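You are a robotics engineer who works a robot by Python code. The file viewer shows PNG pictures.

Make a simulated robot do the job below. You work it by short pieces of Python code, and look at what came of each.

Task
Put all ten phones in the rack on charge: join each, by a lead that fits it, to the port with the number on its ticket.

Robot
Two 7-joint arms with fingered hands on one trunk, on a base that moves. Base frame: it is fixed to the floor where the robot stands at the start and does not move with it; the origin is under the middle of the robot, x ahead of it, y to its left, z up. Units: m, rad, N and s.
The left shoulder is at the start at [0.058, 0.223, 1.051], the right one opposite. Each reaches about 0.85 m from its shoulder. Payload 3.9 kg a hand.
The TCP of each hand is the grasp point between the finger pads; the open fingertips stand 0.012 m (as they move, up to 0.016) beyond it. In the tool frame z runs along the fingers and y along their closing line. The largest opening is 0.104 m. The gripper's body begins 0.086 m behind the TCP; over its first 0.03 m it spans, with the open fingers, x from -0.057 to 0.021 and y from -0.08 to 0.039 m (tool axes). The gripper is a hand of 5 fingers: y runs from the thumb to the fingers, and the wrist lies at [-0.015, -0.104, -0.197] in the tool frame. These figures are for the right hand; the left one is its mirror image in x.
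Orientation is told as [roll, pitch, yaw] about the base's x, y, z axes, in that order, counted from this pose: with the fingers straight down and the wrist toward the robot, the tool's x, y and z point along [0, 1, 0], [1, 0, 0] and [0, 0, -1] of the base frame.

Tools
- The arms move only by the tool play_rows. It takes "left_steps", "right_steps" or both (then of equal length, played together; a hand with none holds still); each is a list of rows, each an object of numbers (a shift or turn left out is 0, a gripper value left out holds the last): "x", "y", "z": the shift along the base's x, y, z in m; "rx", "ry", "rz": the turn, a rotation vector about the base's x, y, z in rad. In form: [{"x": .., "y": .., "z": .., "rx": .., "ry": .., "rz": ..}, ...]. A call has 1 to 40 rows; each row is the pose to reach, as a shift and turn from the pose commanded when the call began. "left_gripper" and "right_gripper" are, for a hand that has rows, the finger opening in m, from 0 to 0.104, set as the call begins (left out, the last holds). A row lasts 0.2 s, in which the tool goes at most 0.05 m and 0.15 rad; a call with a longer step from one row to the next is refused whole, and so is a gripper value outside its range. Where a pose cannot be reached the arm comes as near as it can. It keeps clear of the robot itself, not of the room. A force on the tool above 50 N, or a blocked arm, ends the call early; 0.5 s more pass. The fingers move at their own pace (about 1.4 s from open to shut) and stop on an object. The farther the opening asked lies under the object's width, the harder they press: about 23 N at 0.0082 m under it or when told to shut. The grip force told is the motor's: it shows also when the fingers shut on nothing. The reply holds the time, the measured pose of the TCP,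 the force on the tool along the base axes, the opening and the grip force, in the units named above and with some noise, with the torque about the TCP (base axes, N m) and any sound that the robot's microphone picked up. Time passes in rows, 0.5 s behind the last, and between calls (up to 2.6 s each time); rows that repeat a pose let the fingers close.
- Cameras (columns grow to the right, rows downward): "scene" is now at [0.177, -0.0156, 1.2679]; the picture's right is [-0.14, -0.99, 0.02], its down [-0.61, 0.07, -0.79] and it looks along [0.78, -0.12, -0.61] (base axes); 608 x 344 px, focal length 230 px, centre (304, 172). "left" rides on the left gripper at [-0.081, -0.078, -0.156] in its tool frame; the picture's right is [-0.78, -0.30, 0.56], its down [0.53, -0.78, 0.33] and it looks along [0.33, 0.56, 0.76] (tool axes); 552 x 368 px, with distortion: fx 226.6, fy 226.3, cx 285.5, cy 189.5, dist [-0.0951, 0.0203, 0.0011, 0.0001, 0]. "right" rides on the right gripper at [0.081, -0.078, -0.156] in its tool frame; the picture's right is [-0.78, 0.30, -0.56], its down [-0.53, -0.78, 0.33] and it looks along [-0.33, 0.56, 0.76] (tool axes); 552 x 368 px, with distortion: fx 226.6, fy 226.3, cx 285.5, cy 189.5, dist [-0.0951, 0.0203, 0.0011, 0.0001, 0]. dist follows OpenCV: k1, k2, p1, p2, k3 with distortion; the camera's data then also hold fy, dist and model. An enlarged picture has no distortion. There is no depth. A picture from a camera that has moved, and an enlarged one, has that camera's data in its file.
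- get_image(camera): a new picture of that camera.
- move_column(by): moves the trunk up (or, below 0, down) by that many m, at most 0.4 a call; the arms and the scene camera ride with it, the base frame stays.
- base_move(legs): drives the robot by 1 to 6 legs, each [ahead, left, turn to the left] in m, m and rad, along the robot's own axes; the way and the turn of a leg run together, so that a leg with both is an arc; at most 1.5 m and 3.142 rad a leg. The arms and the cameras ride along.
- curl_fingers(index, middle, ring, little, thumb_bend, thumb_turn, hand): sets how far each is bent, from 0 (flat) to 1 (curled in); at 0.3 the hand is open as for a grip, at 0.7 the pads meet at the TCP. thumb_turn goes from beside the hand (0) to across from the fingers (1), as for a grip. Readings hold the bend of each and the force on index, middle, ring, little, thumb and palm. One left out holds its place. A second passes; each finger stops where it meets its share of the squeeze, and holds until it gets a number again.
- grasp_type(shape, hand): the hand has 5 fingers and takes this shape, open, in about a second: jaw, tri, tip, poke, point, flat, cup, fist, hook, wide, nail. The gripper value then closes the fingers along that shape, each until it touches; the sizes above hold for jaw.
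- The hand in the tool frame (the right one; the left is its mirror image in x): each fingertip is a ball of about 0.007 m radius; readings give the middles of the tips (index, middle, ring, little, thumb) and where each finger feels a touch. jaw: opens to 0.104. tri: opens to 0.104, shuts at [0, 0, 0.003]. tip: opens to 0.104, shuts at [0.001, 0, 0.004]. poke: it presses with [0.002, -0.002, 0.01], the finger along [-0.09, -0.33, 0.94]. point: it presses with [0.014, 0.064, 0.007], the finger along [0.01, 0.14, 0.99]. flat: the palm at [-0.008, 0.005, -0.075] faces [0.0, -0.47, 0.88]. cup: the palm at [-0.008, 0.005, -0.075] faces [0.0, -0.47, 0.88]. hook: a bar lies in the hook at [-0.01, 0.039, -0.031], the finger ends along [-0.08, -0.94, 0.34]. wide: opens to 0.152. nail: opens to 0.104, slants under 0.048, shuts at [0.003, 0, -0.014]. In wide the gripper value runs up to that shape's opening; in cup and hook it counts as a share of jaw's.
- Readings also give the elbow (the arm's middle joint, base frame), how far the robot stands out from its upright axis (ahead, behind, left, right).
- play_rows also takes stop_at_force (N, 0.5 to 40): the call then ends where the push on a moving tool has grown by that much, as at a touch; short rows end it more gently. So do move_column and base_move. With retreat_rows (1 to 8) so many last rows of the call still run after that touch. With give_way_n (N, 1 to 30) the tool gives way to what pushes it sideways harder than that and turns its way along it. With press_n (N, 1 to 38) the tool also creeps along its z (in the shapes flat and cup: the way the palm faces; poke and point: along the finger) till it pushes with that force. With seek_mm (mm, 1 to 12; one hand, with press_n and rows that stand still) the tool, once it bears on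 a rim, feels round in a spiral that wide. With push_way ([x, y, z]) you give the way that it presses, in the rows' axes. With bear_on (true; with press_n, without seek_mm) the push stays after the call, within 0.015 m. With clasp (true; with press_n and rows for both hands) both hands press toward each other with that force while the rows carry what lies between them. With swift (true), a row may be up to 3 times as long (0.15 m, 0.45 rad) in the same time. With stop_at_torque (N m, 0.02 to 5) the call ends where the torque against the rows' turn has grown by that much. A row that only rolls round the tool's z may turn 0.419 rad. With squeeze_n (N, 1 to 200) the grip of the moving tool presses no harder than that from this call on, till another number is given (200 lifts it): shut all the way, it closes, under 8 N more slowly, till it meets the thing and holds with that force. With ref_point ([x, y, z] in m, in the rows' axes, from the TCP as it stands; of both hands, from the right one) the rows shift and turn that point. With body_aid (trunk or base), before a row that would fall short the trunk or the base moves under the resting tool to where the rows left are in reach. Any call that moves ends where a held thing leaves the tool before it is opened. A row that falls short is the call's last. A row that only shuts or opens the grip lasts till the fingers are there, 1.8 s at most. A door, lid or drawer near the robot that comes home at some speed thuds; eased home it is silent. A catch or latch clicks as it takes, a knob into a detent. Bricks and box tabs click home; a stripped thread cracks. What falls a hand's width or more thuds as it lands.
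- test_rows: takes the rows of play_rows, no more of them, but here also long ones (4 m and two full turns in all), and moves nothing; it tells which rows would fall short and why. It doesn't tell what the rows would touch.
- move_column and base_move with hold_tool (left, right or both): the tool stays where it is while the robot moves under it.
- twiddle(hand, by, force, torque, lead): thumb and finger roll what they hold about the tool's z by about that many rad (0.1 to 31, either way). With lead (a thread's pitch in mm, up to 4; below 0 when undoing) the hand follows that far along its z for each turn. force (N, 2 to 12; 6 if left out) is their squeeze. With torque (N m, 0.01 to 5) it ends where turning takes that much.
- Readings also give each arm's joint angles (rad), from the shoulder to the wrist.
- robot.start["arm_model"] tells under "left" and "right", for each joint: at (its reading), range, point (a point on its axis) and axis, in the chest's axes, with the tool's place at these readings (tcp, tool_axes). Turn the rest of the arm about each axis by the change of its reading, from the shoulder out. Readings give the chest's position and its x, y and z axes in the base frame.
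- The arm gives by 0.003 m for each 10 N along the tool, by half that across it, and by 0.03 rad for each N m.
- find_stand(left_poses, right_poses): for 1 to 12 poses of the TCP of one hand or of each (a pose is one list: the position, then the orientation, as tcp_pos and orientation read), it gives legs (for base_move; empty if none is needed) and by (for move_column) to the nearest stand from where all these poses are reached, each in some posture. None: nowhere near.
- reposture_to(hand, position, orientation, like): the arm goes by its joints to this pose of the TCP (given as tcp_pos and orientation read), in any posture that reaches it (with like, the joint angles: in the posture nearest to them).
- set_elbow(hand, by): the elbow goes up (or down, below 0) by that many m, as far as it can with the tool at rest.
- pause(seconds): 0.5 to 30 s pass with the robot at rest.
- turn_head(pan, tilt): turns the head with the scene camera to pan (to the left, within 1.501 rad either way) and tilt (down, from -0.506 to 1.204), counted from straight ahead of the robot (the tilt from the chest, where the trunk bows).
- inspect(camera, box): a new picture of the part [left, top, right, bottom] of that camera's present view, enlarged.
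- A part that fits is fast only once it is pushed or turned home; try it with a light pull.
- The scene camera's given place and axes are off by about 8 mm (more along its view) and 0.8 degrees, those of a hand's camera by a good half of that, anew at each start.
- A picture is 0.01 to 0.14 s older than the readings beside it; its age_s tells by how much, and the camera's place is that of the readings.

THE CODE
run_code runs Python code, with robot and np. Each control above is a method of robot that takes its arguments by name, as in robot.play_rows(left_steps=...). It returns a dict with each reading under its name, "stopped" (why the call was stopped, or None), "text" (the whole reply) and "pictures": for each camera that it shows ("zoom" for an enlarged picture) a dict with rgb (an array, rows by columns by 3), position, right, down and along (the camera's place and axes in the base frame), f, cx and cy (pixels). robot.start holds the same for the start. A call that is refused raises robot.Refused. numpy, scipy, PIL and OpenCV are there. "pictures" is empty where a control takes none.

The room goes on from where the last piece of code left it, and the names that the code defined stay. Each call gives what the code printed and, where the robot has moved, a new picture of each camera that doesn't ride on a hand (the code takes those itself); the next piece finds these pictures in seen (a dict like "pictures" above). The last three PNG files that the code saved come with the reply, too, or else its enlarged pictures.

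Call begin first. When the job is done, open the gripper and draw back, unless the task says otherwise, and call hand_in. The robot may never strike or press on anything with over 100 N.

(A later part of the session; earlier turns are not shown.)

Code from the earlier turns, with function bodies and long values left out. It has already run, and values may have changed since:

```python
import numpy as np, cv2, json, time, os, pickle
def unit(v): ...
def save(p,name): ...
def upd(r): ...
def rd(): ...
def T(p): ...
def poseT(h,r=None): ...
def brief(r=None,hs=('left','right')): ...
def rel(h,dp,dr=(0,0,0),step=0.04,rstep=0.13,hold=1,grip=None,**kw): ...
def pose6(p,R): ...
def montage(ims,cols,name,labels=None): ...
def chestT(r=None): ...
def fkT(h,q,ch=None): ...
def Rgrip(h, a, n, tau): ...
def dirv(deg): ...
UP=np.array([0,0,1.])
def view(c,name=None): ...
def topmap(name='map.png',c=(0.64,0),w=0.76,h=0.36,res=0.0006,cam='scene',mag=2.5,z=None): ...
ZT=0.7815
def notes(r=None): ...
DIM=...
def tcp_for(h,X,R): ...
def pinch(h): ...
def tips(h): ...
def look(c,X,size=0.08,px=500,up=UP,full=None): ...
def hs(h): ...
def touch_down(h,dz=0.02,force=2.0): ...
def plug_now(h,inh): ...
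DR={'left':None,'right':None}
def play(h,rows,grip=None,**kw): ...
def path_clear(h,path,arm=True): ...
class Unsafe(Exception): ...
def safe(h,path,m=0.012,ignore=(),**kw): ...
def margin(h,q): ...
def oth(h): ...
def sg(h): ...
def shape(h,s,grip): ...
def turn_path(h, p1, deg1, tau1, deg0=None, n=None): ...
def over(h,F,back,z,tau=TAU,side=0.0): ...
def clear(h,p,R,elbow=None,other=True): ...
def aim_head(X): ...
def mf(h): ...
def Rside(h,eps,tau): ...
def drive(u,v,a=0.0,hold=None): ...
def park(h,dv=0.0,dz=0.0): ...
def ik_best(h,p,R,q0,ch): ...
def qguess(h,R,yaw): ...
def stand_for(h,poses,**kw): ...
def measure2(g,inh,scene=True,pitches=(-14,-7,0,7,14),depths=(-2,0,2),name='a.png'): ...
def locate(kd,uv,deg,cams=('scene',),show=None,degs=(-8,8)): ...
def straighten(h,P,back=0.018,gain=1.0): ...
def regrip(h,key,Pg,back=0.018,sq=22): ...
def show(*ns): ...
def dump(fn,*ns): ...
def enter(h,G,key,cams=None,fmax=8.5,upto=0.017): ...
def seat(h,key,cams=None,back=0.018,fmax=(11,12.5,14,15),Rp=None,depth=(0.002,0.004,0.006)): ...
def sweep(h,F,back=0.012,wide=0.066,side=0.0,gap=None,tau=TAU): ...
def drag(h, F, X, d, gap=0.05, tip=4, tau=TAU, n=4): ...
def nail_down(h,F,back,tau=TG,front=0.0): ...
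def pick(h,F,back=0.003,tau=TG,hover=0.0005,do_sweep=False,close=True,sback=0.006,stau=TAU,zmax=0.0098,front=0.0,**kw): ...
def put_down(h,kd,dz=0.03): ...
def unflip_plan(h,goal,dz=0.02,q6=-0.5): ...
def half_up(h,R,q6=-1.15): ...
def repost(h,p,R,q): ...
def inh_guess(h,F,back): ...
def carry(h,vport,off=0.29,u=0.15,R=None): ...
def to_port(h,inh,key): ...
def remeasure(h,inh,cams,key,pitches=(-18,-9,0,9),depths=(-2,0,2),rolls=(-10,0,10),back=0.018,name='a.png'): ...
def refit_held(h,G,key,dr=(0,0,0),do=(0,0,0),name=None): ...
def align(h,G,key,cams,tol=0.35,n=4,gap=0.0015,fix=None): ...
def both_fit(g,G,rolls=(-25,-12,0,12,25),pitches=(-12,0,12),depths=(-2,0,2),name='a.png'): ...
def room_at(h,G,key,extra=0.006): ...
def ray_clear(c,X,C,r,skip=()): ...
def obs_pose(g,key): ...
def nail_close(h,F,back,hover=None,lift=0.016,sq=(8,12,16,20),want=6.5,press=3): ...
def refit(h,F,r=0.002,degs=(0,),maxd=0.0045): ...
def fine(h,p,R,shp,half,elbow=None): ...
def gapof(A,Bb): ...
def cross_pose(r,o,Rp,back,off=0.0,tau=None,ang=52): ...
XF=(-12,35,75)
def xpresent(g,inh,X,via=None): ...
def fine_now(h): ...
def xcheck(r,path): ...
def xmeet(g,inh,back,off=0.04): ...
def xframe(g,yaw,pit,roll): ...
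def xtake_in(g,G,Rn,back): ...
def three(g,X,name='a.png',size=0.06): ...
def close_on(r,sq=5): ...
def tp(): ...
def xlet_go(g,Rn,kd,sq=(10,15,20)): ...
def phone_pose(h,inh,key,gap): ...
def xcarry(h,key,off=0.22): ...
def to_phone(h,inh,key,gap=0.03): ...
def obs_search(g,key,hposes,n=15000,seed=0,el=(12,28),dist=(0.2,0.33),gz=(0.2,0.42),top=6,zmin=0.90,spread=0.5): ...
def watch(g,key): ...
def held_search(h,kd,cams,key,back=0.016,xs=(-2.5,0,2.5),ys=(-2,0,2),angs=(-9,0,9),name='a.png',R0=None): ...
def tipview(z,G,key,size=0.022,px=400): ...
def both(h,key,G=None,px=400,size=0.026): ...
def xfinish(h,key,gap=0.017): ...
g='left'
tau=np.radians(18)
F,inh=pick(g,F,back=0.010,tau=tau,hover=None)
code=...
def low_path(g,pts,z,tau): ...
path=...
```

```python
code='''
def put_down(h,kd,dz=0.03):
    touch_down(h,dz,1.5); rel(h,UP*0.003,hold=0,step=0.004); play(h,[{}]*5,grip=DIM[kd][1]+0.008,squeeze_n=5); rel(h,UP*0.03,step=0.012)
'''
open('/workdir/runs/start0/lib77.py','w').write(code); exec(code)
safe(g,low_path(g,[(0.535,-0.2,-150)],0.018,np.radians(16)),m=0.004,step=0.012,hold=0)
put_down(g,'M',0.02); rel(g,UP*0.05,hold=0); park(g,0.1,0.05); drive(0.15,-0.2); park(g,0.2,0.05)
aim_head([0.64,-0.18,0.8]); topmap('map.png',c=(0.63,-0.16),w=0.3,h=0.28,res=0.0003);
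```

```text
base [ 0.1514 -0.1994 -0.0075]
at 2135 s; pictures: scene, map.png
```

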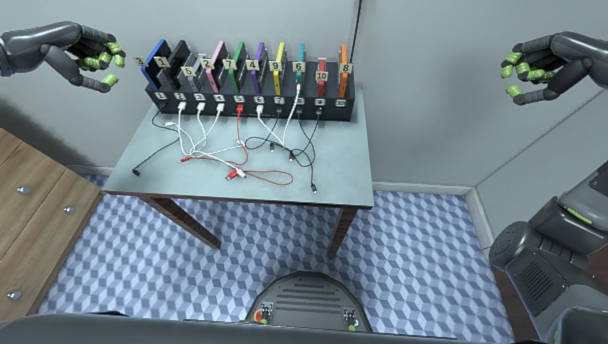

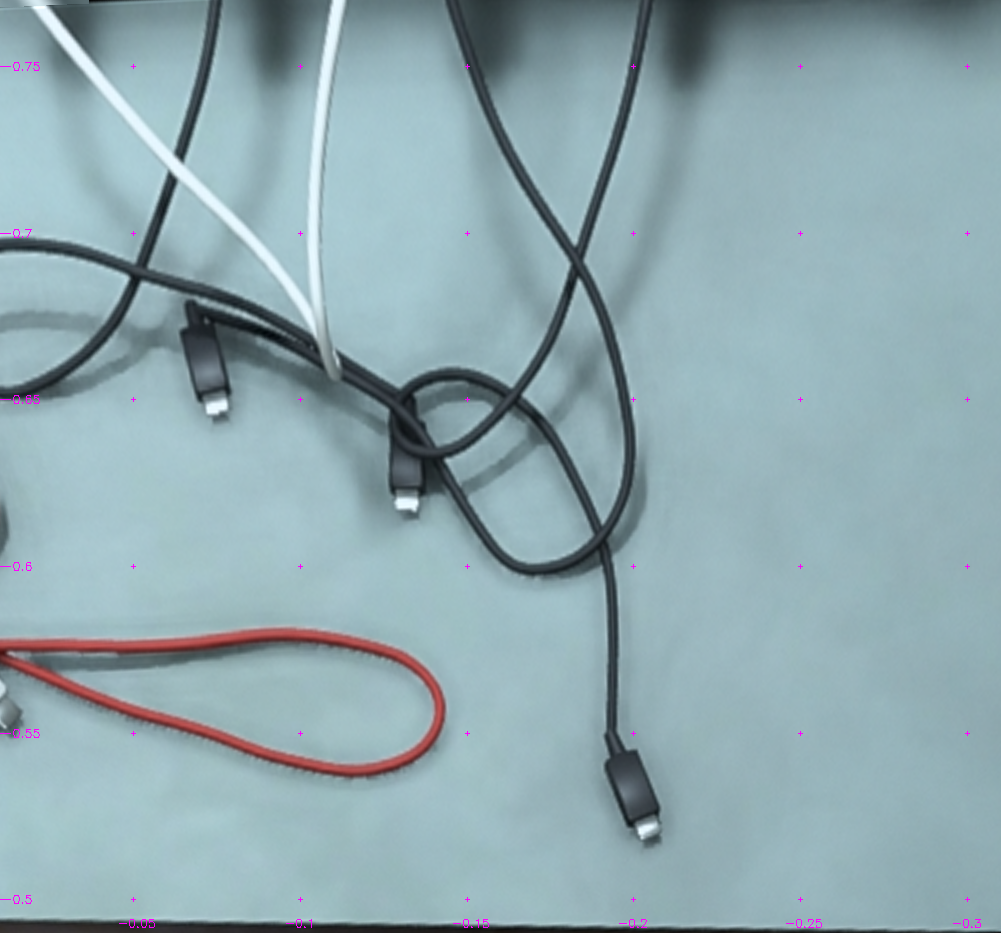

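```python
F=locate('M',(0.525,-0.203),-160,show='a.png'); tau=np.radians(3)
stand_for(g,[over(g,F,0.004,0.01,tau)])
F,inh=pick(g,F,back=0.004,tau=tau,hover=None)
```

```text
M [ 0.5247 -0.2033  0.7846] -158.1 [(80, 82)]
stand [ 0.151 -0.199 -0.008] margin 0.58
refit -156.8 [(56, 72)] moved [ 0.3 -0.7 -0. ] 
line up [-0.   0.9  0. ] [(54, 62)] -157.5
nails down, tips z 6.3 6.8 None
pressed [-0.3  0.1  2.7] tips z 5.9 6.4
closed 0.0098 [4.9, 2.6] [[-4.4, 9.2, -10.2], [-2.3, -5.8, -14.5]] [ 0.4 -0.4  2.4]
lifted 16 0.0066 [9.3, 9.5] [[-1.2, 5.2, -9.3], [-1.2, -5.6, -11.3]] [[-3.6, 10.4, -13.9], [-3.3, -11.9, -14.8]]
at 2151 s; pictures: scene, a.png, p.png
```

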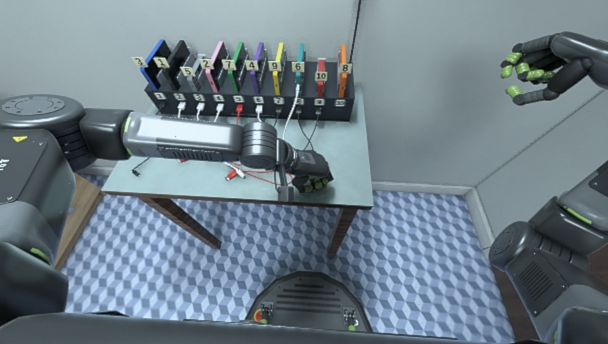

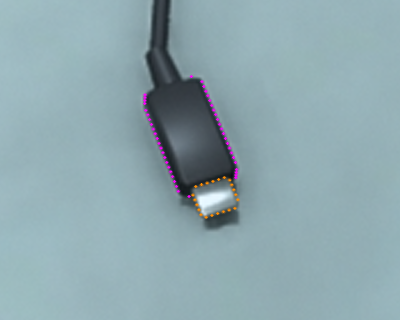

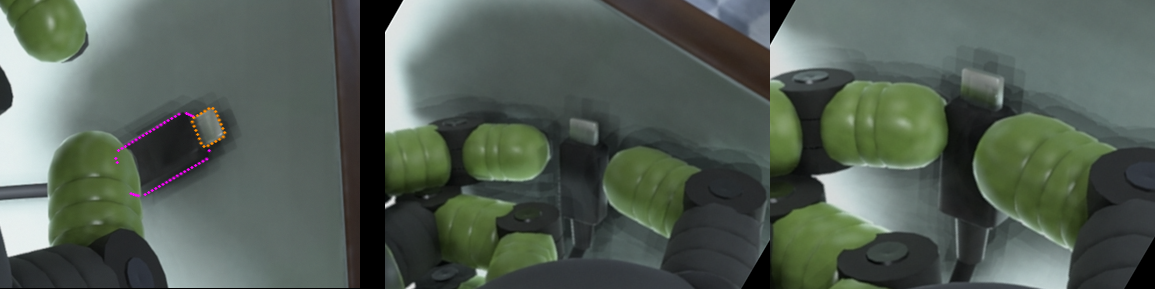

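```python
path=low_path(g,[(0.52,-0.13,-165),(0.515,-0.06,-175),(0.512,-0.015,-180)],0.021,tau)
safe(g,path,m=0.004,step=0.012,rstep=0.1,hold=3,stop_at_force=2.5); hs(g)
aim_head([0.64,-0.12,0.8]); topmap('map.png',c=(0.63,-0.11),w=0.3,h=0.28,res=0.0003);
```

```text
left pinch [ 0.5116 -0.0148  0.8036] tips z 22.5 23.0 F [-0.3  0.3 -0.9] meanF [ 0.23  0.26 -0.11] gap 0.0053 grip 11.6 ff [9.9, 0.0, 0.0, 0.0, 9.0, 0.0]
at 2160 s; pictures: scene, map.png
```

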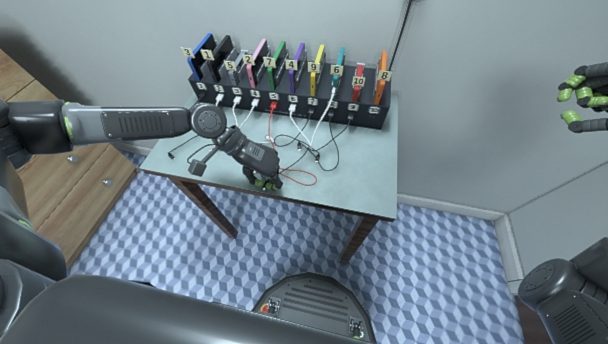

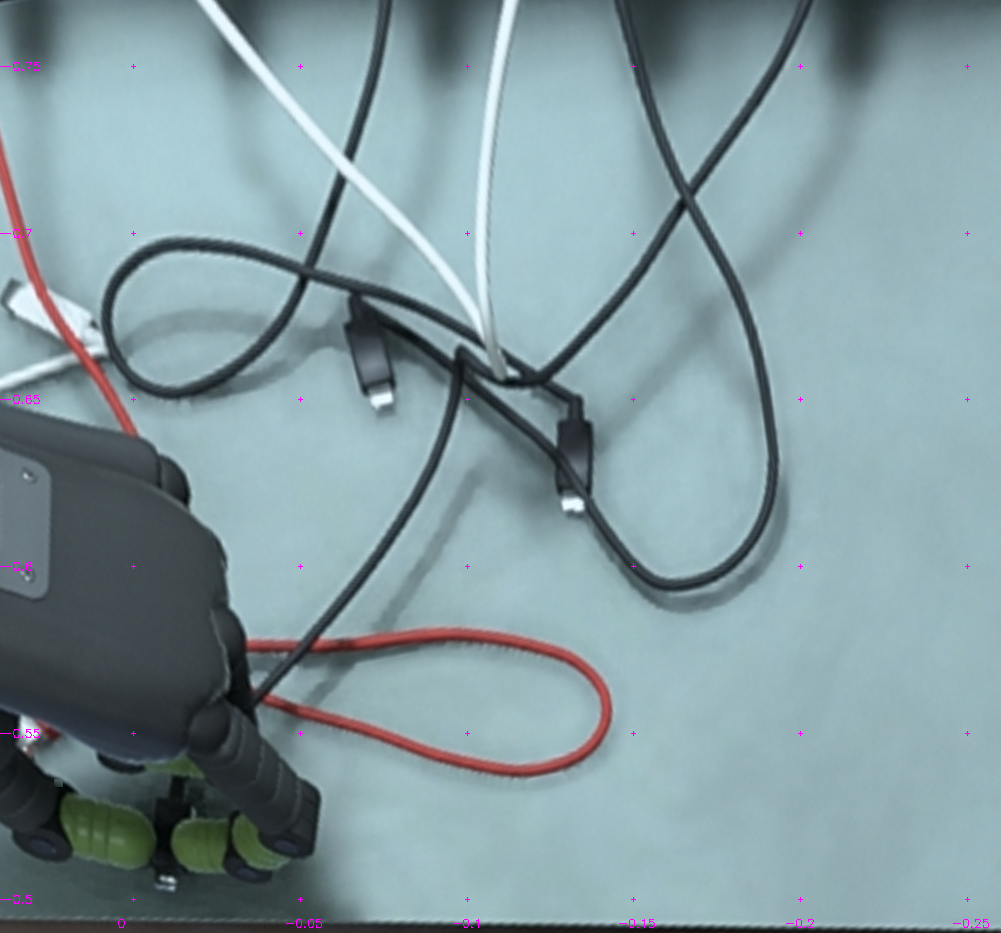

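```python
code='''
def hook_drag(h,pts,deg,tau=0.1,lift=0.0012):
    shape(h,'tip',0.0); R=Rgrip(h,dirv(deg),UP,tau); p=tcp_for(h,np.r_[pts[0],ZT+0.022],R)
    safe(h,turn_path(h,p+UP*0.07,deg,tau)+[(p,R)],hold=2,m=0.004); touch_down(h,0.02); a,b=tips(h); print('down at',pinch(h).round(3),'tips z %.1f %.1f'%((a[2]-ZT)*1000,(b[2]-ZT)*1000))
    rel(h,UP*lift,hold=0); z=pinch(h)[2]; last=np.array(pts[0])
    for q in pts[1:]:
        r=rel(h,np.r_[np.array(q)-last,0],step=0.008,hold=1,stop_at_force=4); last=np.array(q); print(pinch(h).round(3),mf(h).round(1),notes())
        if r['stopped']: break
    rel(h,np.r_[-unit(np.array(pts[-1])-pts[-2])*0.012,0.004],step=0.01,hold=0); rel(h,UP*0.08,step=0.02,hold=0)
'''
open('/workdir/runs/start0/lib78.py','w').write(code); exec(code)
hook_drag('right',[(0.617,-0.168),(0.57,-0.215),(0.535,-0.285)],135); park('right',0.15,0.05); hs(g)
topmap('map.png',c=(0.63,-0.17),w=0.36,h=0.28,res=0.00035);
```

```text
down at [ 0.617 -0.169  0.788] tips z 7.2 7.1
[ 0.577 -0.208  0.79 ] [0.5 0.1 0.4] stopped in row 9 (right hand): the force on the tool changed by as much as was asked; the commanded pose now lies on the row's line, as far along as the tool got
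left pinch [ 0.5111 -0.0141  0.8022] tips z 20.6 21.5 F [ 0.1 -0.4  0. ] meanF None gap 0.0049 grip 11.7 ff [9.3, 0.0, 0.0, 0.1, 9.7, 0.1]
at 2183 s; pictures: scene, map.png
```

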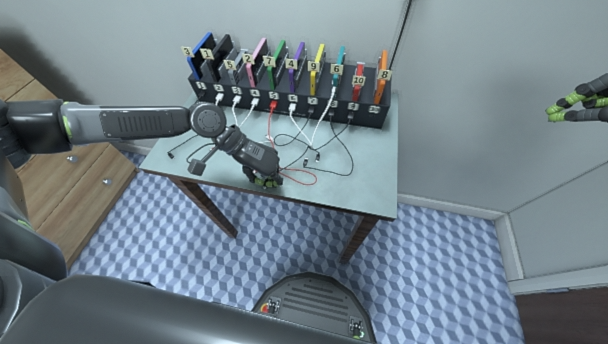

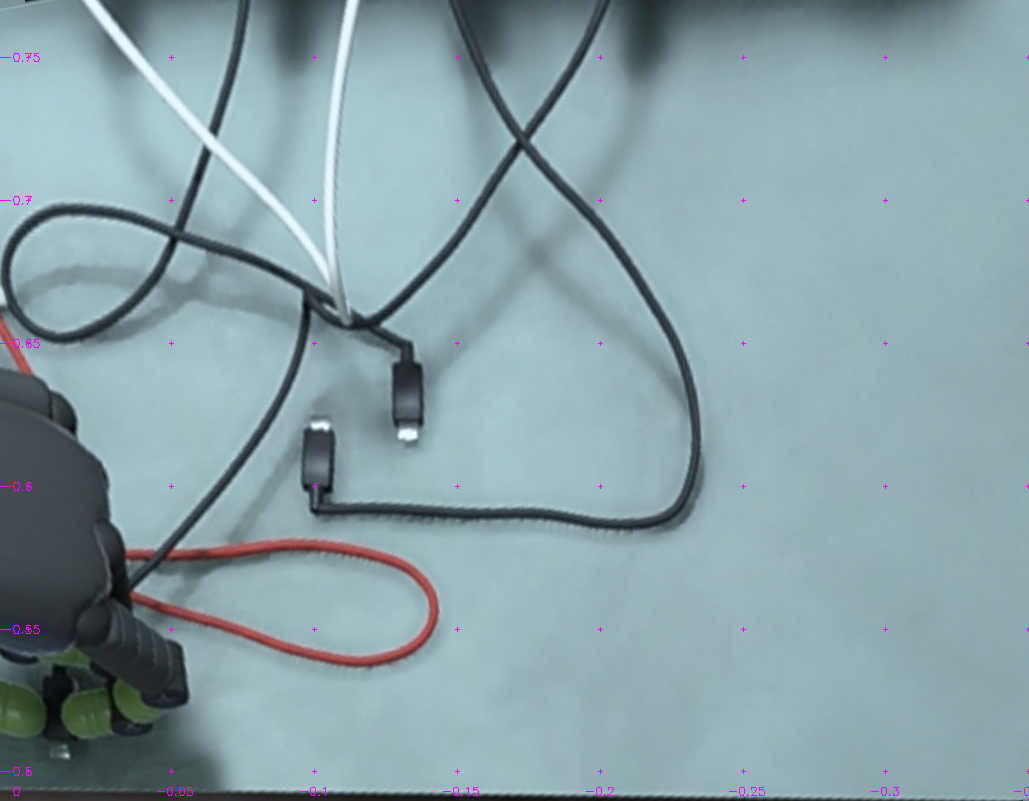

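```python
hook_drag('right',[(0.612,-0.208),(0.56,-0.27),(0.55,-0.305)],130,lift=0.002); park('right',0.15,0.05); hs(g)
topmap('map.png',c=(0.63,-0.17),w=0.36,h=0.28,res=0.00035);
```

```text
down at [ 0.613 -0.209  0.789] tips z 7.2 7.7
[ 0.586 -0.239  0.789] [0.5 1.3 1.1] stopped in row 7 (right hand): the force on the tool changed by as much as was asked; the commanded pose now lies on the row's line, as far along as the tool got
left pinch [ 0.5119 -0.016   0.8035] tips z 22.2 22.8 F [-0.6  0.2 -0.2] meanF None gap 0.0053 grip 12.3 ff [10.5, 0.0, 0.0, 0.0, 10.2, 0.1]
at 2199 s; pictures: scene, map.png
```

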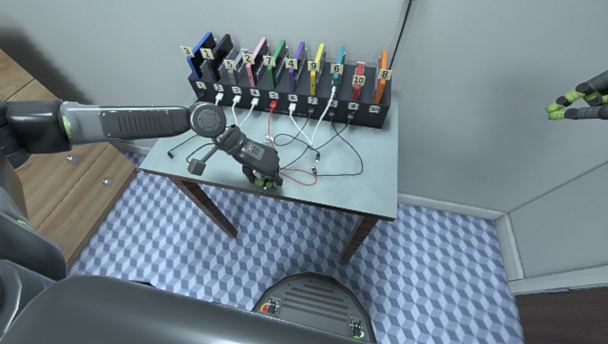

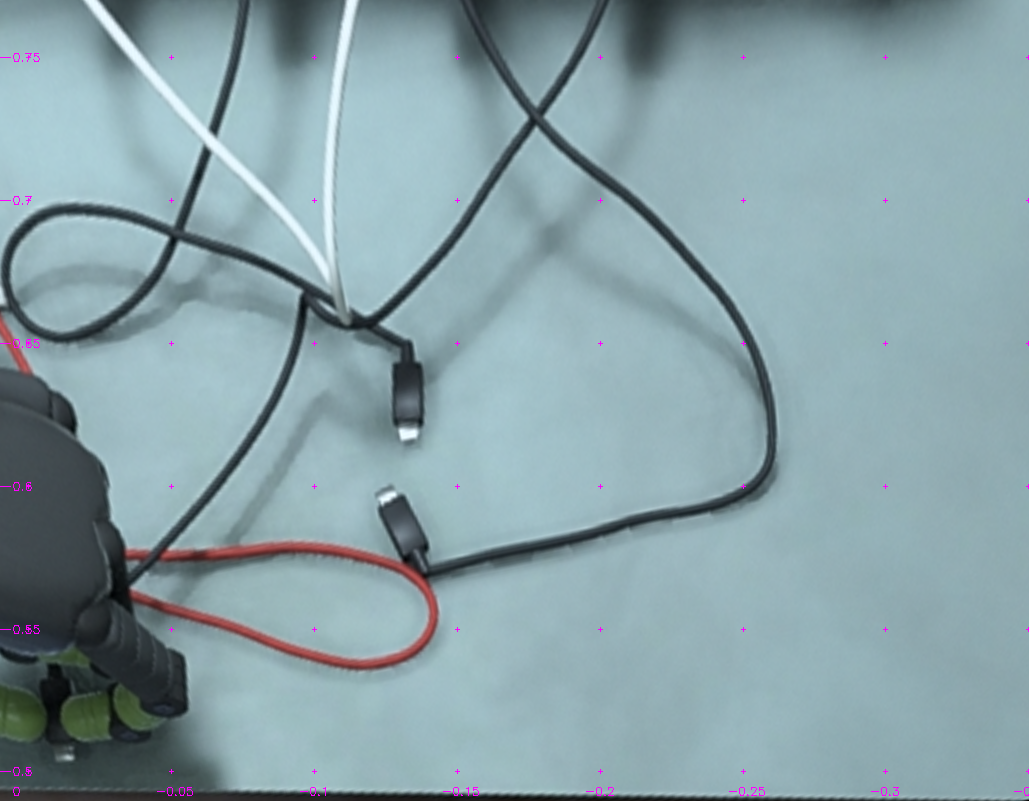

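```python
code='''
def hook_drag(h,pts,deg,tau=0.1,lift=0.0018):
    shape(h,'tip',0.0); R=Rgrip(h,dirv(deg),UP,tau); p=tcp_for(h,np.r_[pts[0],ZT+0.022],R)
    safe(h,turn_path(h,p+UP*0.07,deg,tau)+[(p,R)],hold=2,m=0.004); touch_down(h,0.02); a,b=tips(h); print('down at',pinch(h).round(3),'tips z %.1f %.1f'%((a[2]-ZT)*1000,(b[2]-ZT)*1000))
    rel(h,UP*lift,hold=0); last=np.array(pts[0]); dz=0; log=[]
    for q in pts[1:]:
        d=np.array(q)-last; n=int(np.ceil(np.linalg.norm(d)/0.015)); last=np.array(q)
        for i in range(n):
            r=rel(h,np.r_[d/n,dz],step=0.008,hold=2); f=mf(h); dz=0.0004*f[2] if f[2]>1 else 0; log.append(round(float(np.linalg.norm(f)),1))
            if r['stopped'] or np.linalg.norm(f[:2])>5: break
        else: continue
        break
    print(pinch(h).round(3),log,notes()); rel(h,np.r_[-unit(np.array(pts[-1])-pts[-2])*0.012,0.004],step=0.01,hold=0); rel(h,UP*0.08,step=0.02,hold=0)
'''
open('/workdir/runs/start0/lib78.py','w').write(code); exec(code)
hook_drag('right',[(0.612,-0.236),(0.555,-0.305)],130); park('right',0.15,0.05); hs(g)
topmap('map.png',c=(0.63,-0.17),w=0.36,h=0.28,res=0.00045);
```

```text
down at [ 0.612 -0.239  0.789] tips z 6.9 8.0
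[ 0.555 -0.307  0.79 ] [0.6, 3.0, 2.2, 0.3, 0.2, 0.5] 
left pinch [ 0.5117 -0.0153  0.8024] tips z 21.1 21.9 F [ 0.1  0.1 -0.5] meanF None gap 0.0052 grip 12.0 ff [9.9, 0.1, 0.0, 0.0, 9.5, 0.0]
at 2216 s; pictures: scene, map.png
```

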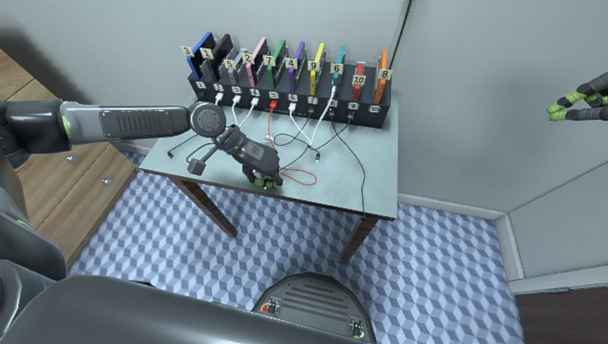

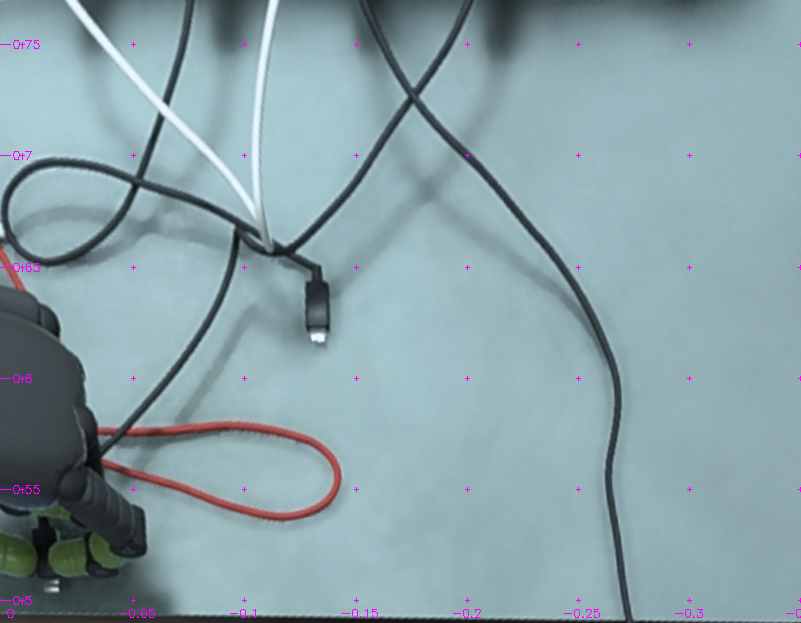

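```python
aim_head([0.5,-0.27,0.77]); X=np.array([0.49,-0.272,0.77])
montage([look('scene',X,0.12,600)[0],look('left',X,0.12,600)[0]],2,'a.png');
```

```text
at 2218 s; pictures: scene, a.png
```

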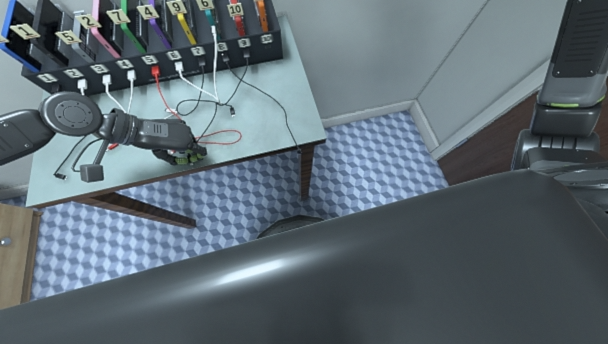

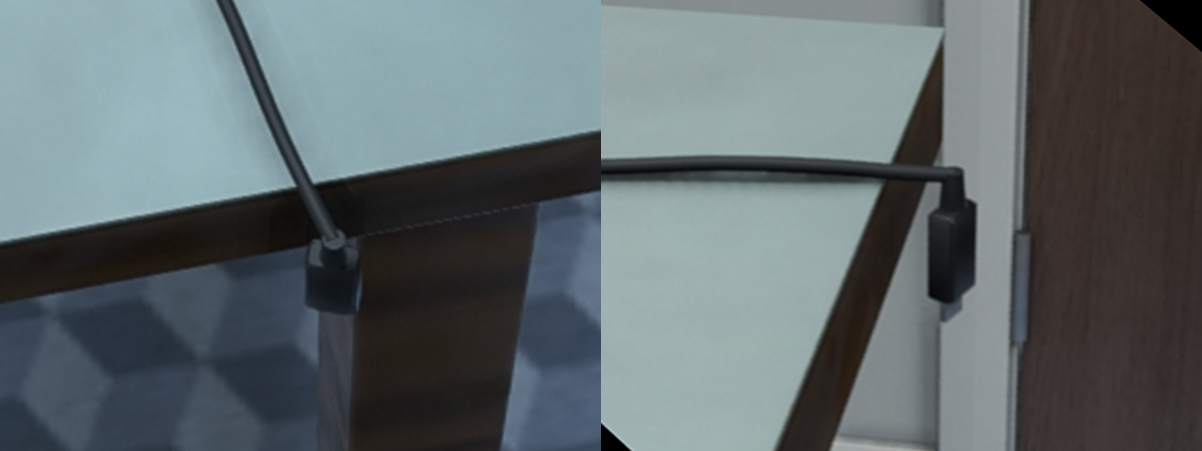

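```python
inh7=inh; F7=F; r='right'; aim_head([0.62,-0.13,0.8])
F=locate('M',(0.622,-0.132),180,show='a.png'); tau=np.radians(3)
p,R=over(r,F,0.006,0.01,tau); q,e=ik_best(r,p,R,qguess(r,R,0),chestT()); print(q.round(2),e,margin(r,q).min(),{k:(round(v[0],3),v[1]) for k,v in clear(r,p,R,fkT(r,q)[2][3]).items() if v[0]<0.04})
F6,inh6=pick(r,F,back=0.007,tau=tau,hover=None); hs('left')
```

```text
M [ 0.6226 -0.1327  0.7846] -179.3 [(80, 81)]
[ 1.1   0.2  -1.19  1.27  1.44 -1.15 -0.71] 2.2704088935766347e-07 0.6033330156274522 {'table': (0.002, 0)}
refit -179.3 [(57, 74)] moved [-0.5 -0.7 -0.2] 
line up [0.5 0.1 0. ] [(39, 59)] 179.3
nails down, tips z 8.9 11.5 None
left pinch [ 0.512  -0.0147  0.8034] tips z 21.9 23.0 F [ 1.   0.4 -0.4] meanF None gap 0.0052 grip 12.4 ff [8.9, 0.1, 0.0, 0.0, 8.6, 0.1] stopped in row 7 (right hand): the force on the tool changed by as much as was asked; the commanded pose now lies on the row's line, as far along as the tool got
at 2231 s; pictures: scene, a.png, p.png
```

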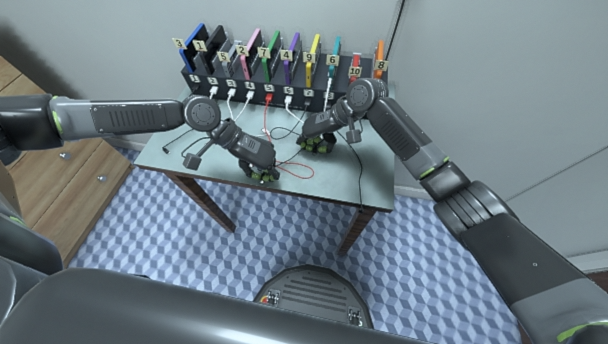

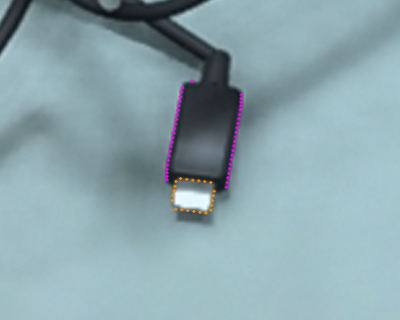

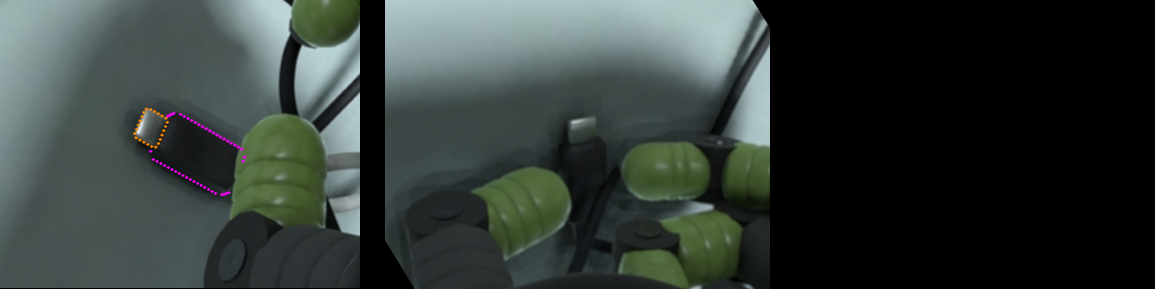

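```python
rel(r,UP*0.05,step=0.015,hold=0)
safe(g,low_path(g,[(0.55,0.01,-180),(0.60,0.045,-180)],0.04,tau),m=0.004,step=0.012,hold=3); hs(g)
F6,inh6=pick(r,F,back=0.006,tau=tau,hover=None); hs('left')
```

```text
left pinch [0.5987 0.044  0.8202] tips z 38.2 40.0 F [ 0.1 -0.3  0.2] meanF [ 0.32 -0.08 -0.02] gap 0.005 grip 12.1 ff [9.6, 0.0, 0.0, 0.0, 9.5, 0.1] 
refit 179.6 [(45, 69)] moved [ 0.9 -0.1  0. ] 
line up [-1.1 -0.1  0. ] [(42, 64)] 179.8
nails down, tips z 6.9 7.6 [[0.0054, 0.0137, -0.0057], None, None, None, None]
pressed [ 0.  -0.   1.9] tips z 6.1 7.1
closed 0.0089 [5.6, 3.4] [[3.2, 8.1, -9.7], [3.1, -6.5, -13.7]] [0.3 1.  2.9]
lifted 16 0.0062 [10.2, 10.1] [[0.7, 4.2, -8.9], [0.1, -6.5, -10.1]] [[1.8, 9.8, -13.8], [2.1, -12.5, -15.2]] 
left pinch [0.5991 0.0424 0.8204] tips z 37.8 41.1 F [-0.6  0.3 -0.1] meanF [ 0.14 -0.12 -0.06] gap 0.005 grip 12.7 ff [9.8, 0.0, 0.1, 0.1, 9.2, 0.0]
at 2248 s; pictures: scene, p.png
```

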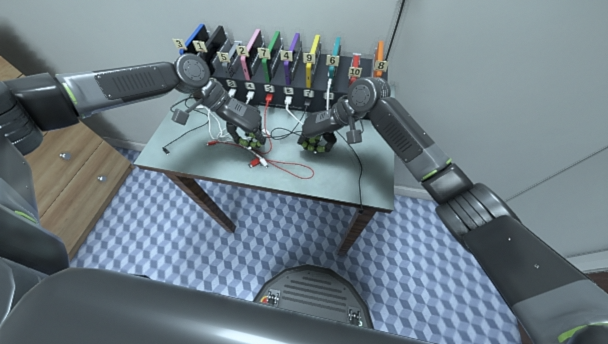

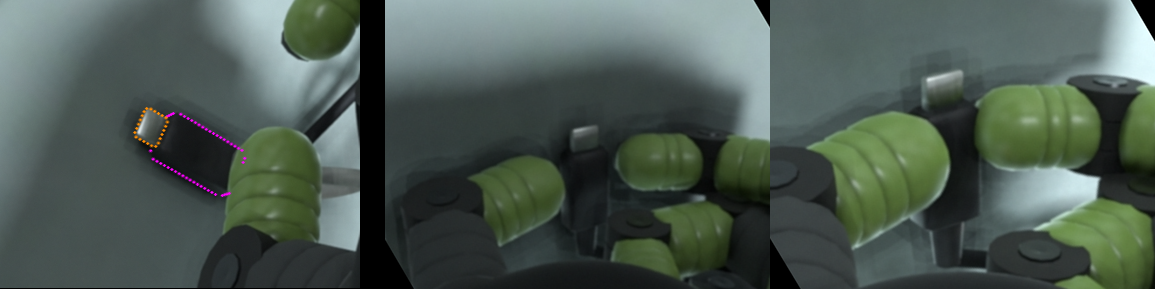

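```python
safe(r,low_path(r,[(0.60,-0.15,180),(0.545,-0.2,180)],0.02,tau),m=0.004,step=0.012,hold=1); put_down(r,'M',0.02); rel(r,UP*0.05,hold=0); park(r,0.15,0.05); hs(g)
aim_head([0.64,-0.1,0.8]); topmap('map.png',c=(0.63,-0.1),w=0.42,h=0.3,res=0.00045);
```

```text
left pinch [0.5994 0.0413 0.8208] tips z 39.5 41.6 F [-0.1 -0.  -0.8] meanF None gap 0.0053 grip 12.2 ff [10.0, 0.1, 0.1, 0.1, 10.0, 0.0]
at 2262 s; pictures: scene, map.png
```

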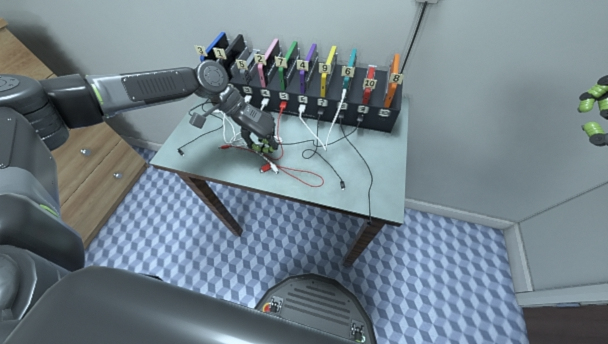

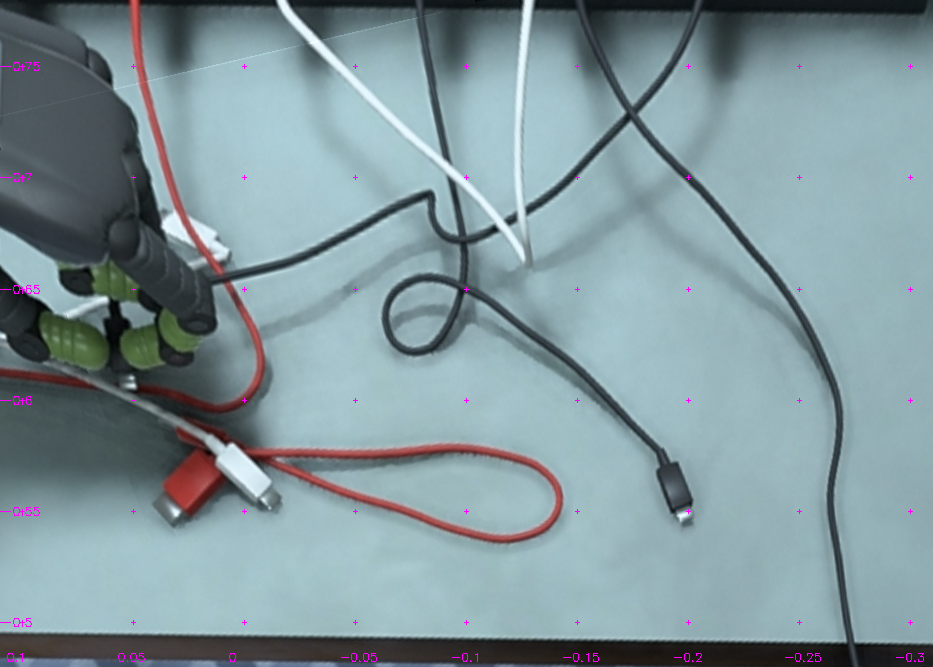

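```python
inh=inh7; key='s7'
drive(0.15,-0.085,hold=g)
safe(g,low_path(g,[(0.545,-0.01,-170),(0.53,-0.11,-140)],0.045,tau)+low_path(g,[(0.55,-0.1,-100)],0.13,0.1),m=0.004,step=0.015,hold=1); hs(g)
xpresent(g,inh,[0.645,-0.088,0.935]); xmeet(g,inh,0.0155)
G=measure2(g,inh,pitches=(-12,0,12),depths=(-2,0,2))
```

```text
base [ 0.151  -0.084   0.0015] 
left pinch [ 0.5498 -0.099   0.9114] tips z 128.8 138.0 F [ 0.4 -0.1  0.3] meanF None gap 0.002 grip 12.2 ff [12.7, 0.1, 0.0, 0.1, 11.4, 0.0] 
hands [(0.0902, 14, 9), (0.0242, 14, 9)]
Traceback (most recent call last):
  File "code220", line 4, in <module>
    xpresent(g,inh,[0.645,-0.088,0.935]); xmeet(g,inh,0.0155)
                                          ~~~~~^^^^^^^^^^^^^^
Unsafe: right out of reach 0.020 q [-0.22 -0.4  -0.62  2.14 -1.2  -0.94  2.2 ]
at 2279 s; pictures: scene
```

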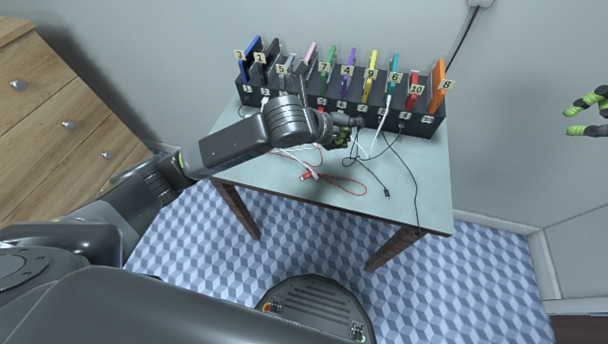

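```python
hs(g); print(rd()[g+'_touch'],rd()[g+'_fingertips'][0::4]); aim_head(pinch(g)); X=pinch(g)
montage([look(g,X,0.06,500)[0],look('scene',X,0.07,500)[0]],2,'a.png'); brief()
```

```text
left pinch [ 0.6395 -0.0836  0.9336] tips z 148.4 157.0 F [0.1 0.1 0.7] meanF [-0.11 -0.04  0.  ] gap 0.002 grip 12.1 ff [12.8, 0.0, 0.0, 0.0, 11.3, 0.0] 
[[-0.0044, 0.0039, -0.0056], None, None, None, [-0.0037, 0.001, -0.0151]] [[-0.0082, 0.0079, -0.0123], [-0.0043, -0.0035, -0.022]]
left p [ 0.6426 -0.0969  0.9293] rpy [-1.263  0.929  0.656] F [ 0.5 -0.1 -0.3] gap 0.002 grip 11.3 q [0.794, 0.55, -0.925, 2.079, 0.588, -1.161, 2.791]
right p [ 0.6085 -0.4077  1.0504] rpy [ 0.496 -0.304  0.105] F [ 0.5 -0.2 -1. ] gap 0.0165 grip 0.1 q [0.394, 0.932, 0.288, 2.037, 1.388, -1.339, 0.374]
at 2280 s; pictures: scene, a.png
```

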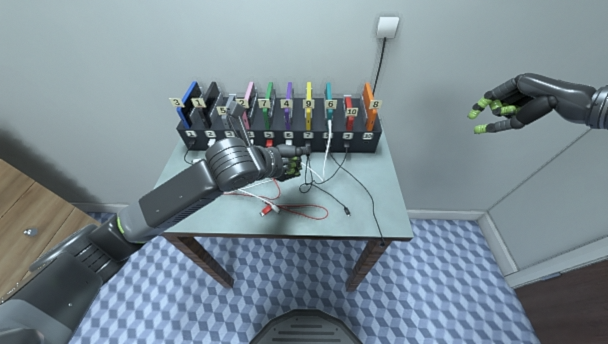

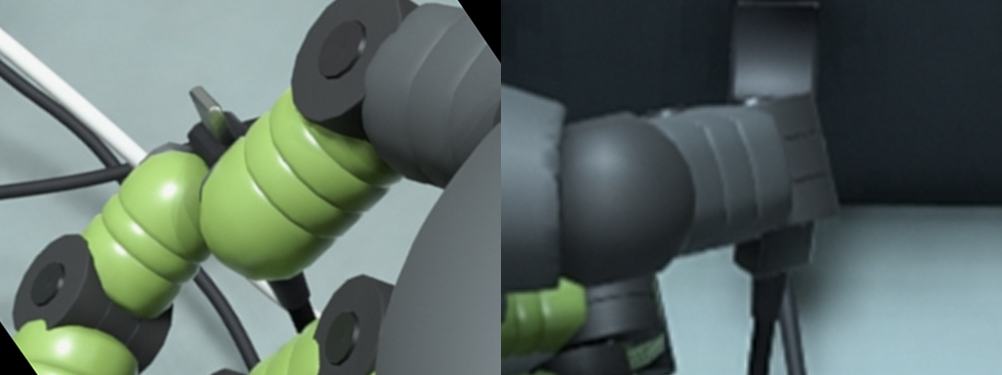

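```python
play(g,[{}]*2,squeeze_n=8)
safe(g,low_path(g,[(0.57,-0.1,-70)],0.09,0.15)+low_path(g,[(0.535,-0.1,-110)],0.05,0.08)+low_path(g,[(0.522,-0.1,-110)],0.024,tau),m=0.004,step=0.025,rstep=0.13,hold=1); hs(g)
put_down(g,'M',0.022); rel(g,UP*0.05,hold=0); park(g,0.1,0.05)
aim_head([0.6,-0.1,0.8]); topmap('map.png',c=(0.62,-0.1),w=0.42,h=0.3,res=0.00045);
```

```text
left pinch [ 0.5212 -0.1006  0.8068] tips z 22.3 32.9 F [0.  0.4 0. ] meanF None gap 0.0004 grip 7.6 ff [14.7, 0.0, 0.0, 0.0, 12.6, 0.0]
at 2297 s; pictures: scene, map.png
```

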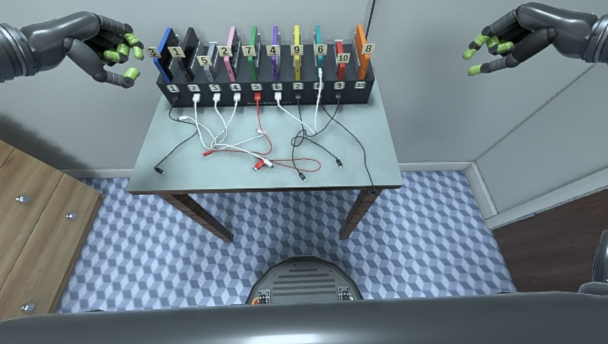

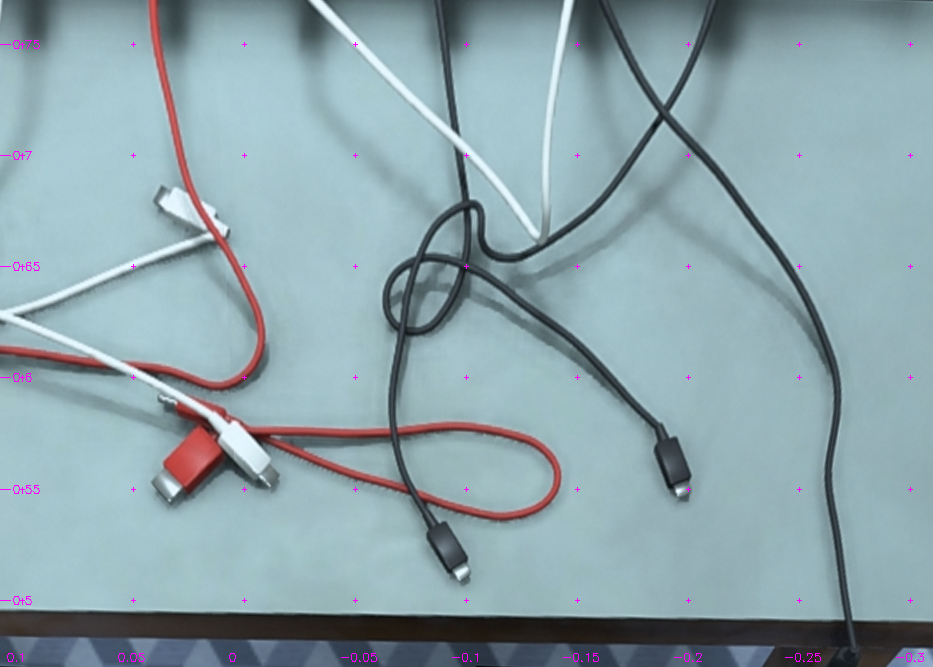

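```python
code='''
def xready(r,v,kd):
    g=oth(r); shape(r,'tip',DIM[kd][2]+0.0075); p,R=cross_pose(r,np.array([0.645,v,0.935]),xframe(g,*XF),0.0155,0.04); p=p+[0.0,sg(r)*0.24,0.05]
    for via in([],[(p,Rside(r,30,36))],[(p+[0.02,0,0.02],Rgrip(r,dirv(-sg(r)*45),UP,0.4)),(p,Rside(r,30,36))]):
        w,e,q=path_clear(r,via+[(p,R)])
        if e<0.003 and q[5]<-0.3 and margin(r,q).min()>0.1: break
    safe(r,via+[(p,R)],hold=0); print('ready',len(via),rd()[r+'_joint angles'])
def xmeet(g,inh,back,off=0.04):
    r=oth(g); P=plug_now(g,inh); p,R=cross_pose(r,P['o'],P['R'],back,off)
    path=([(p+[-0.015,sg(r)*0.07,0.02],R)] if np.linalg.norm(poseT(r)[0]-p)>0.03 else [])+[(p,R)]
    w=xcheck(r,path); print('hands',w)
    if min(w)[0]<0.008: raise Unsafe('hands too near')
    safe(r,path,ignore=('other',),hold=2)
def nail_close(h,F,back,hover=None,lift=0.016,sq=None,want=None,press=3):
    big=F['kd']=='A'; sq=sq or((8,12,16,20) if big else(7,9,12,15)); want=want or(6.5 if big else 4.2)
    if hover is not None: rel(h,[0,0,hover+0.0003],hold=1); play(h,[{}]*7,grip=0.0,squeeze_n=5)
    else:
        play(h,[{}]*4,press_n=press,push_way=[0,0,-1]); play(h,[{}]*7,grip=0.0,squeeze_n=5,press_n=press,push_way=[0,0,-1])
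    tc=lambda:[None if c is None else (np.array(c)*1000).round(1).tolist() for c in (rd().get(h+'_touch') or [None]*5)[0::4]]
    print('closed',rd()[h+'_finger_gap'],rd()[h+'_finger forces'][0::4],tc(),mf(h).round(1))
    r=rel(h,[0,0,lift],step=0.008,hold=2); s0=5
    for s in sq:
        if r['stopped'] or rd()[h+'_finger forces'][0]>want: break
        r=play(h,[{}]*4,squeeze_n=s); s0=s
    print('lifted',s0,rd()[h+'_finger_gap'],rd()[h+'_finger forces'][0::4],tc(),(np.array(rd()[h+'_fingertips'][0::4])*1000).round(1).tolist(),notes())
    if r['stopped'] or rd()[h+'_finger_gap']<0.0005 or rd()[h+'_finger forces'][0]<want-1.7: raise Unsafe('poor hold')
    return inh_guess(h,F,back)
def hold_state(h):
    print(h,'gap',rd()[h+'_finger_gap'],rd()[h+'_finger forces'][0::4],[None if c is None else (np.array(c)*1000).round(1).tolist() for c in (rd().get(h+'_touch') or [None]*5)[0::4]],(np.array(rd()[h+'_fingertips'][0::4])*1000).round(1).tolist())
'''
open('/workdir/runs/start0/lib79.py','w').write(code); exec(code)
F=locate('M',(0.516,-0.096),-150,show='a.png')
xready(r,-0.088,'M')
F,inh=pick(g,F,back=0.004,tau=tau,hover=None)
```

```text
M [ 0.5155 -0.0965  0.7846] -148.3 [(80, 82)]
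Traceback (most recent call last):
  File "code223", line 33, in <module>
    xready(r,-0.088,'M')
    ~~~~~~^^^^^^^^^^^^^^
Unsafe: right out of reach 0.005 q [-0.05 -0.09  0.13  2.51 -0.15 -1.11  1.65]
at 2299 s; pictures: scene, a.png
```

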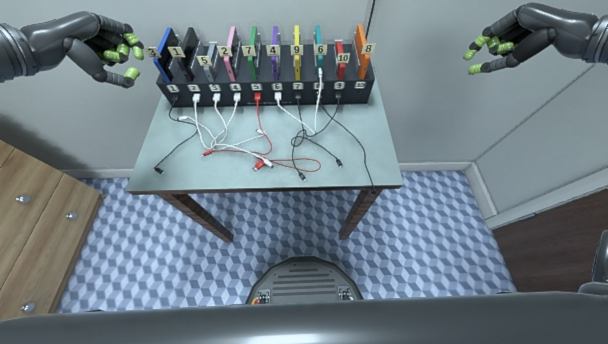

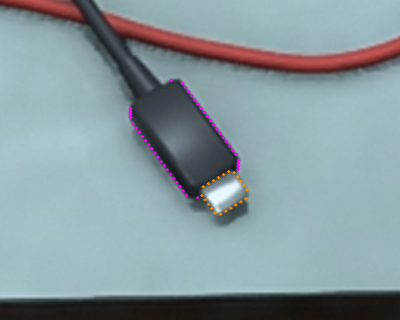

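```python
code='''
QX=np.array([0.35,0.1,-0.85,1.95,-0.9,-1.4,2.55])
def jmove(h,p,R,like,m=0.03):
    q1,e=ik_best(h,p,R,like,chestT()); q0=np.array(rd()[h+'_joint angles']); worst={}
    if e>0.002: raise Unsafe(f'no posture {q1} {e}')
    for s in np.linspace(0.04,1,25):
        a,A,J=fkT(h,q0+(q1-q0)*s)
        for k,v in clear(h,a,A,J[3]).items():
            if k not in worst or v[0]<worst[k][0]: worst[k]=v
    bad={k:(round(v[0],3),v[1]) for k,v in worst.items() if v[0]<m}
    if bad: raise Unsafe(f'{h} joint path too near {bad} {q1.round(2)}')
    a,b=pose6(p,R); r=upd(robot.reposture_to(hand=h,position=a,orientation=b,like=[float(x) for x in q1])); DR[h]=None; print('jmove',rd()[h+'_joint angles'],notes())
    if r['stopped']: raise Unsafe(r['stopped'])
def xready(r,v,kd):
    g=oth(r); shape(r,'tip',DIM[kd][2]+0.0075); p,R=cross_pose(r,np.array([0.645,v,0.935]),xframe(g,*XF),0.0155,0.04); jmove(r,p+[0.04,sg(r)*0.19,0.07],R,QX+[0,0.3,0.2,0.2,0.3,0,0])
'''
open('/workdir/runs/start0/lib80.py','w').write(code); exec(code)
xready(r,-0.088,'M')
F,inh=pick(g,F,back=0.004,tau=tau,hover=None)
```

```text
jmove [2.089, 0.691, -2.525, 2.436, 0.173, -1.649, -2.344] 
refit -147.8 [(57, 70)] moved [-0.6  1.5 -0.1] 
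line up [ 0.5 -1.   0. ] [(58, 64)] -148.2
nails down, tips z 6.3 7.2 [[-0.0048, 0.0126, -0.0074], None, None, None, None]
closed 0.0082 [6.8, 5.3] [[-3.1, 7.0, -9.8], [-2.7, -7.6, -13.4]] [ 0.5 -0.4  2.9]
lifted 7 0.007 [5.9, 5.9] [[-1.4, 3.7, -11.0], [-2.2, -6.9, -12.2]] [[-3.3, 9.9, -14.2], [-2.5, -11.9, -15.0]]
at 2318 s; pictures: scene, p.png
```

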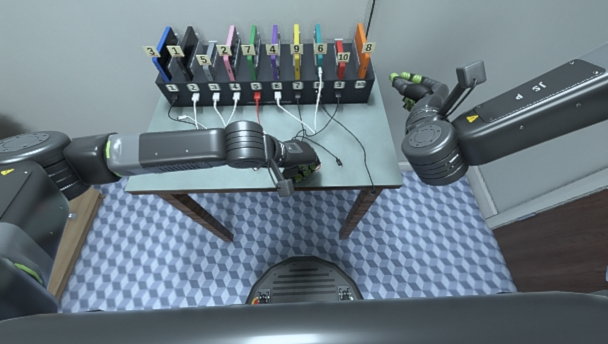

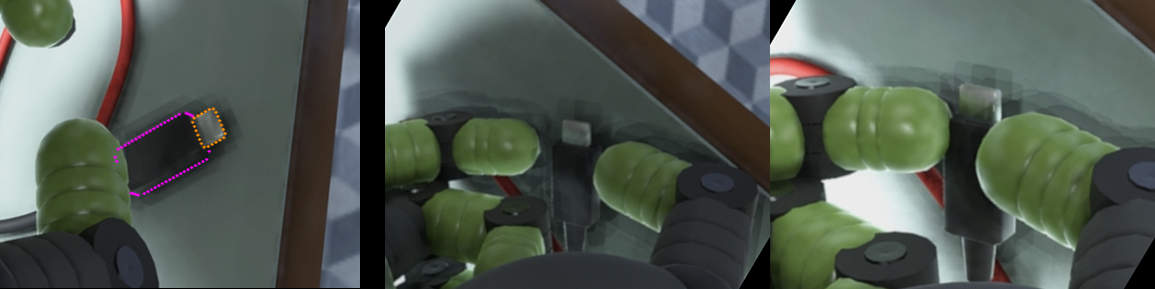

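```python
p,R=cross_pose(r,np.array([0.645,-0.088,0.935]),xframe(g,*XF),0.0155,0.04)
for d in([0.04,-0.19,0.07],[0.03,-0.12,0.04],[0.0,-0.07,0.02],[0,0,0]):
    q,e=ik_best(r,p+d,R,QX,chestT()); print(d,q.round(2),round(e,4),(fkT(r,q)[2][3]).round(2),(fkT(r,q)[2][5]).round(2))
print(chestT()[0]); brief(); print(T(rd()['right_elbow']))
```

```text
[0.04, -0.19, 0.07] [ 0.37  0.64 -0.55  2.44 -0.3  -1.54  2.56] 0.0002 [ 0.28 -0.5   0.89] [ 0.41 -0.28  1.05]
[0.03, -0.12, 0.04] [ 0.33  0.39 -0.72  2.36 -0.59 -1.56  2.51] 0.0001 [ 0.28 -0.42  0.85] [ 0.4  -0.21  1.02]
[0.0, -0.07, 0.02] [ 0.24  0.24 -0.84  2.33 -0.82 -1.56  2.49] 0.0001 [ 0.25 -0.37  0.82] [ 0.37 -0.16  1.  ]
[0, 0, 0] [ 0.25  0.07 -0.96  2.14 -0.97 -1.56  2.55] 0.0 [ 0.25 -0.31  0.82] [ 0.37 -0.09  0.98]
[ 0.1401 -0.0868  1.1418]
left p [ 0.5203 -0.0928  0.7866] rpy [-0.049 -0.002 -1.013] F [-1.3 -0.1  0.1] gap 0.007 grip 7.6 q [1.175, 0.6, -1.585, 2.033, 0.82, -0.902, 0.564]
right p [ 0.6332 -0.2983  0.9977] rpy [ 1.358  0.213 -1.209] F [ 0.2  0.6 -0.2] gap 0.0155 grip 0.0 q [2.1, 0.689, -2.531, 2.44, 0.176, -1.649, -2.339]
[ 0.4209 -0.5106  1.2426]
at 2318 s; pictures: none, as the robot has not moved
```

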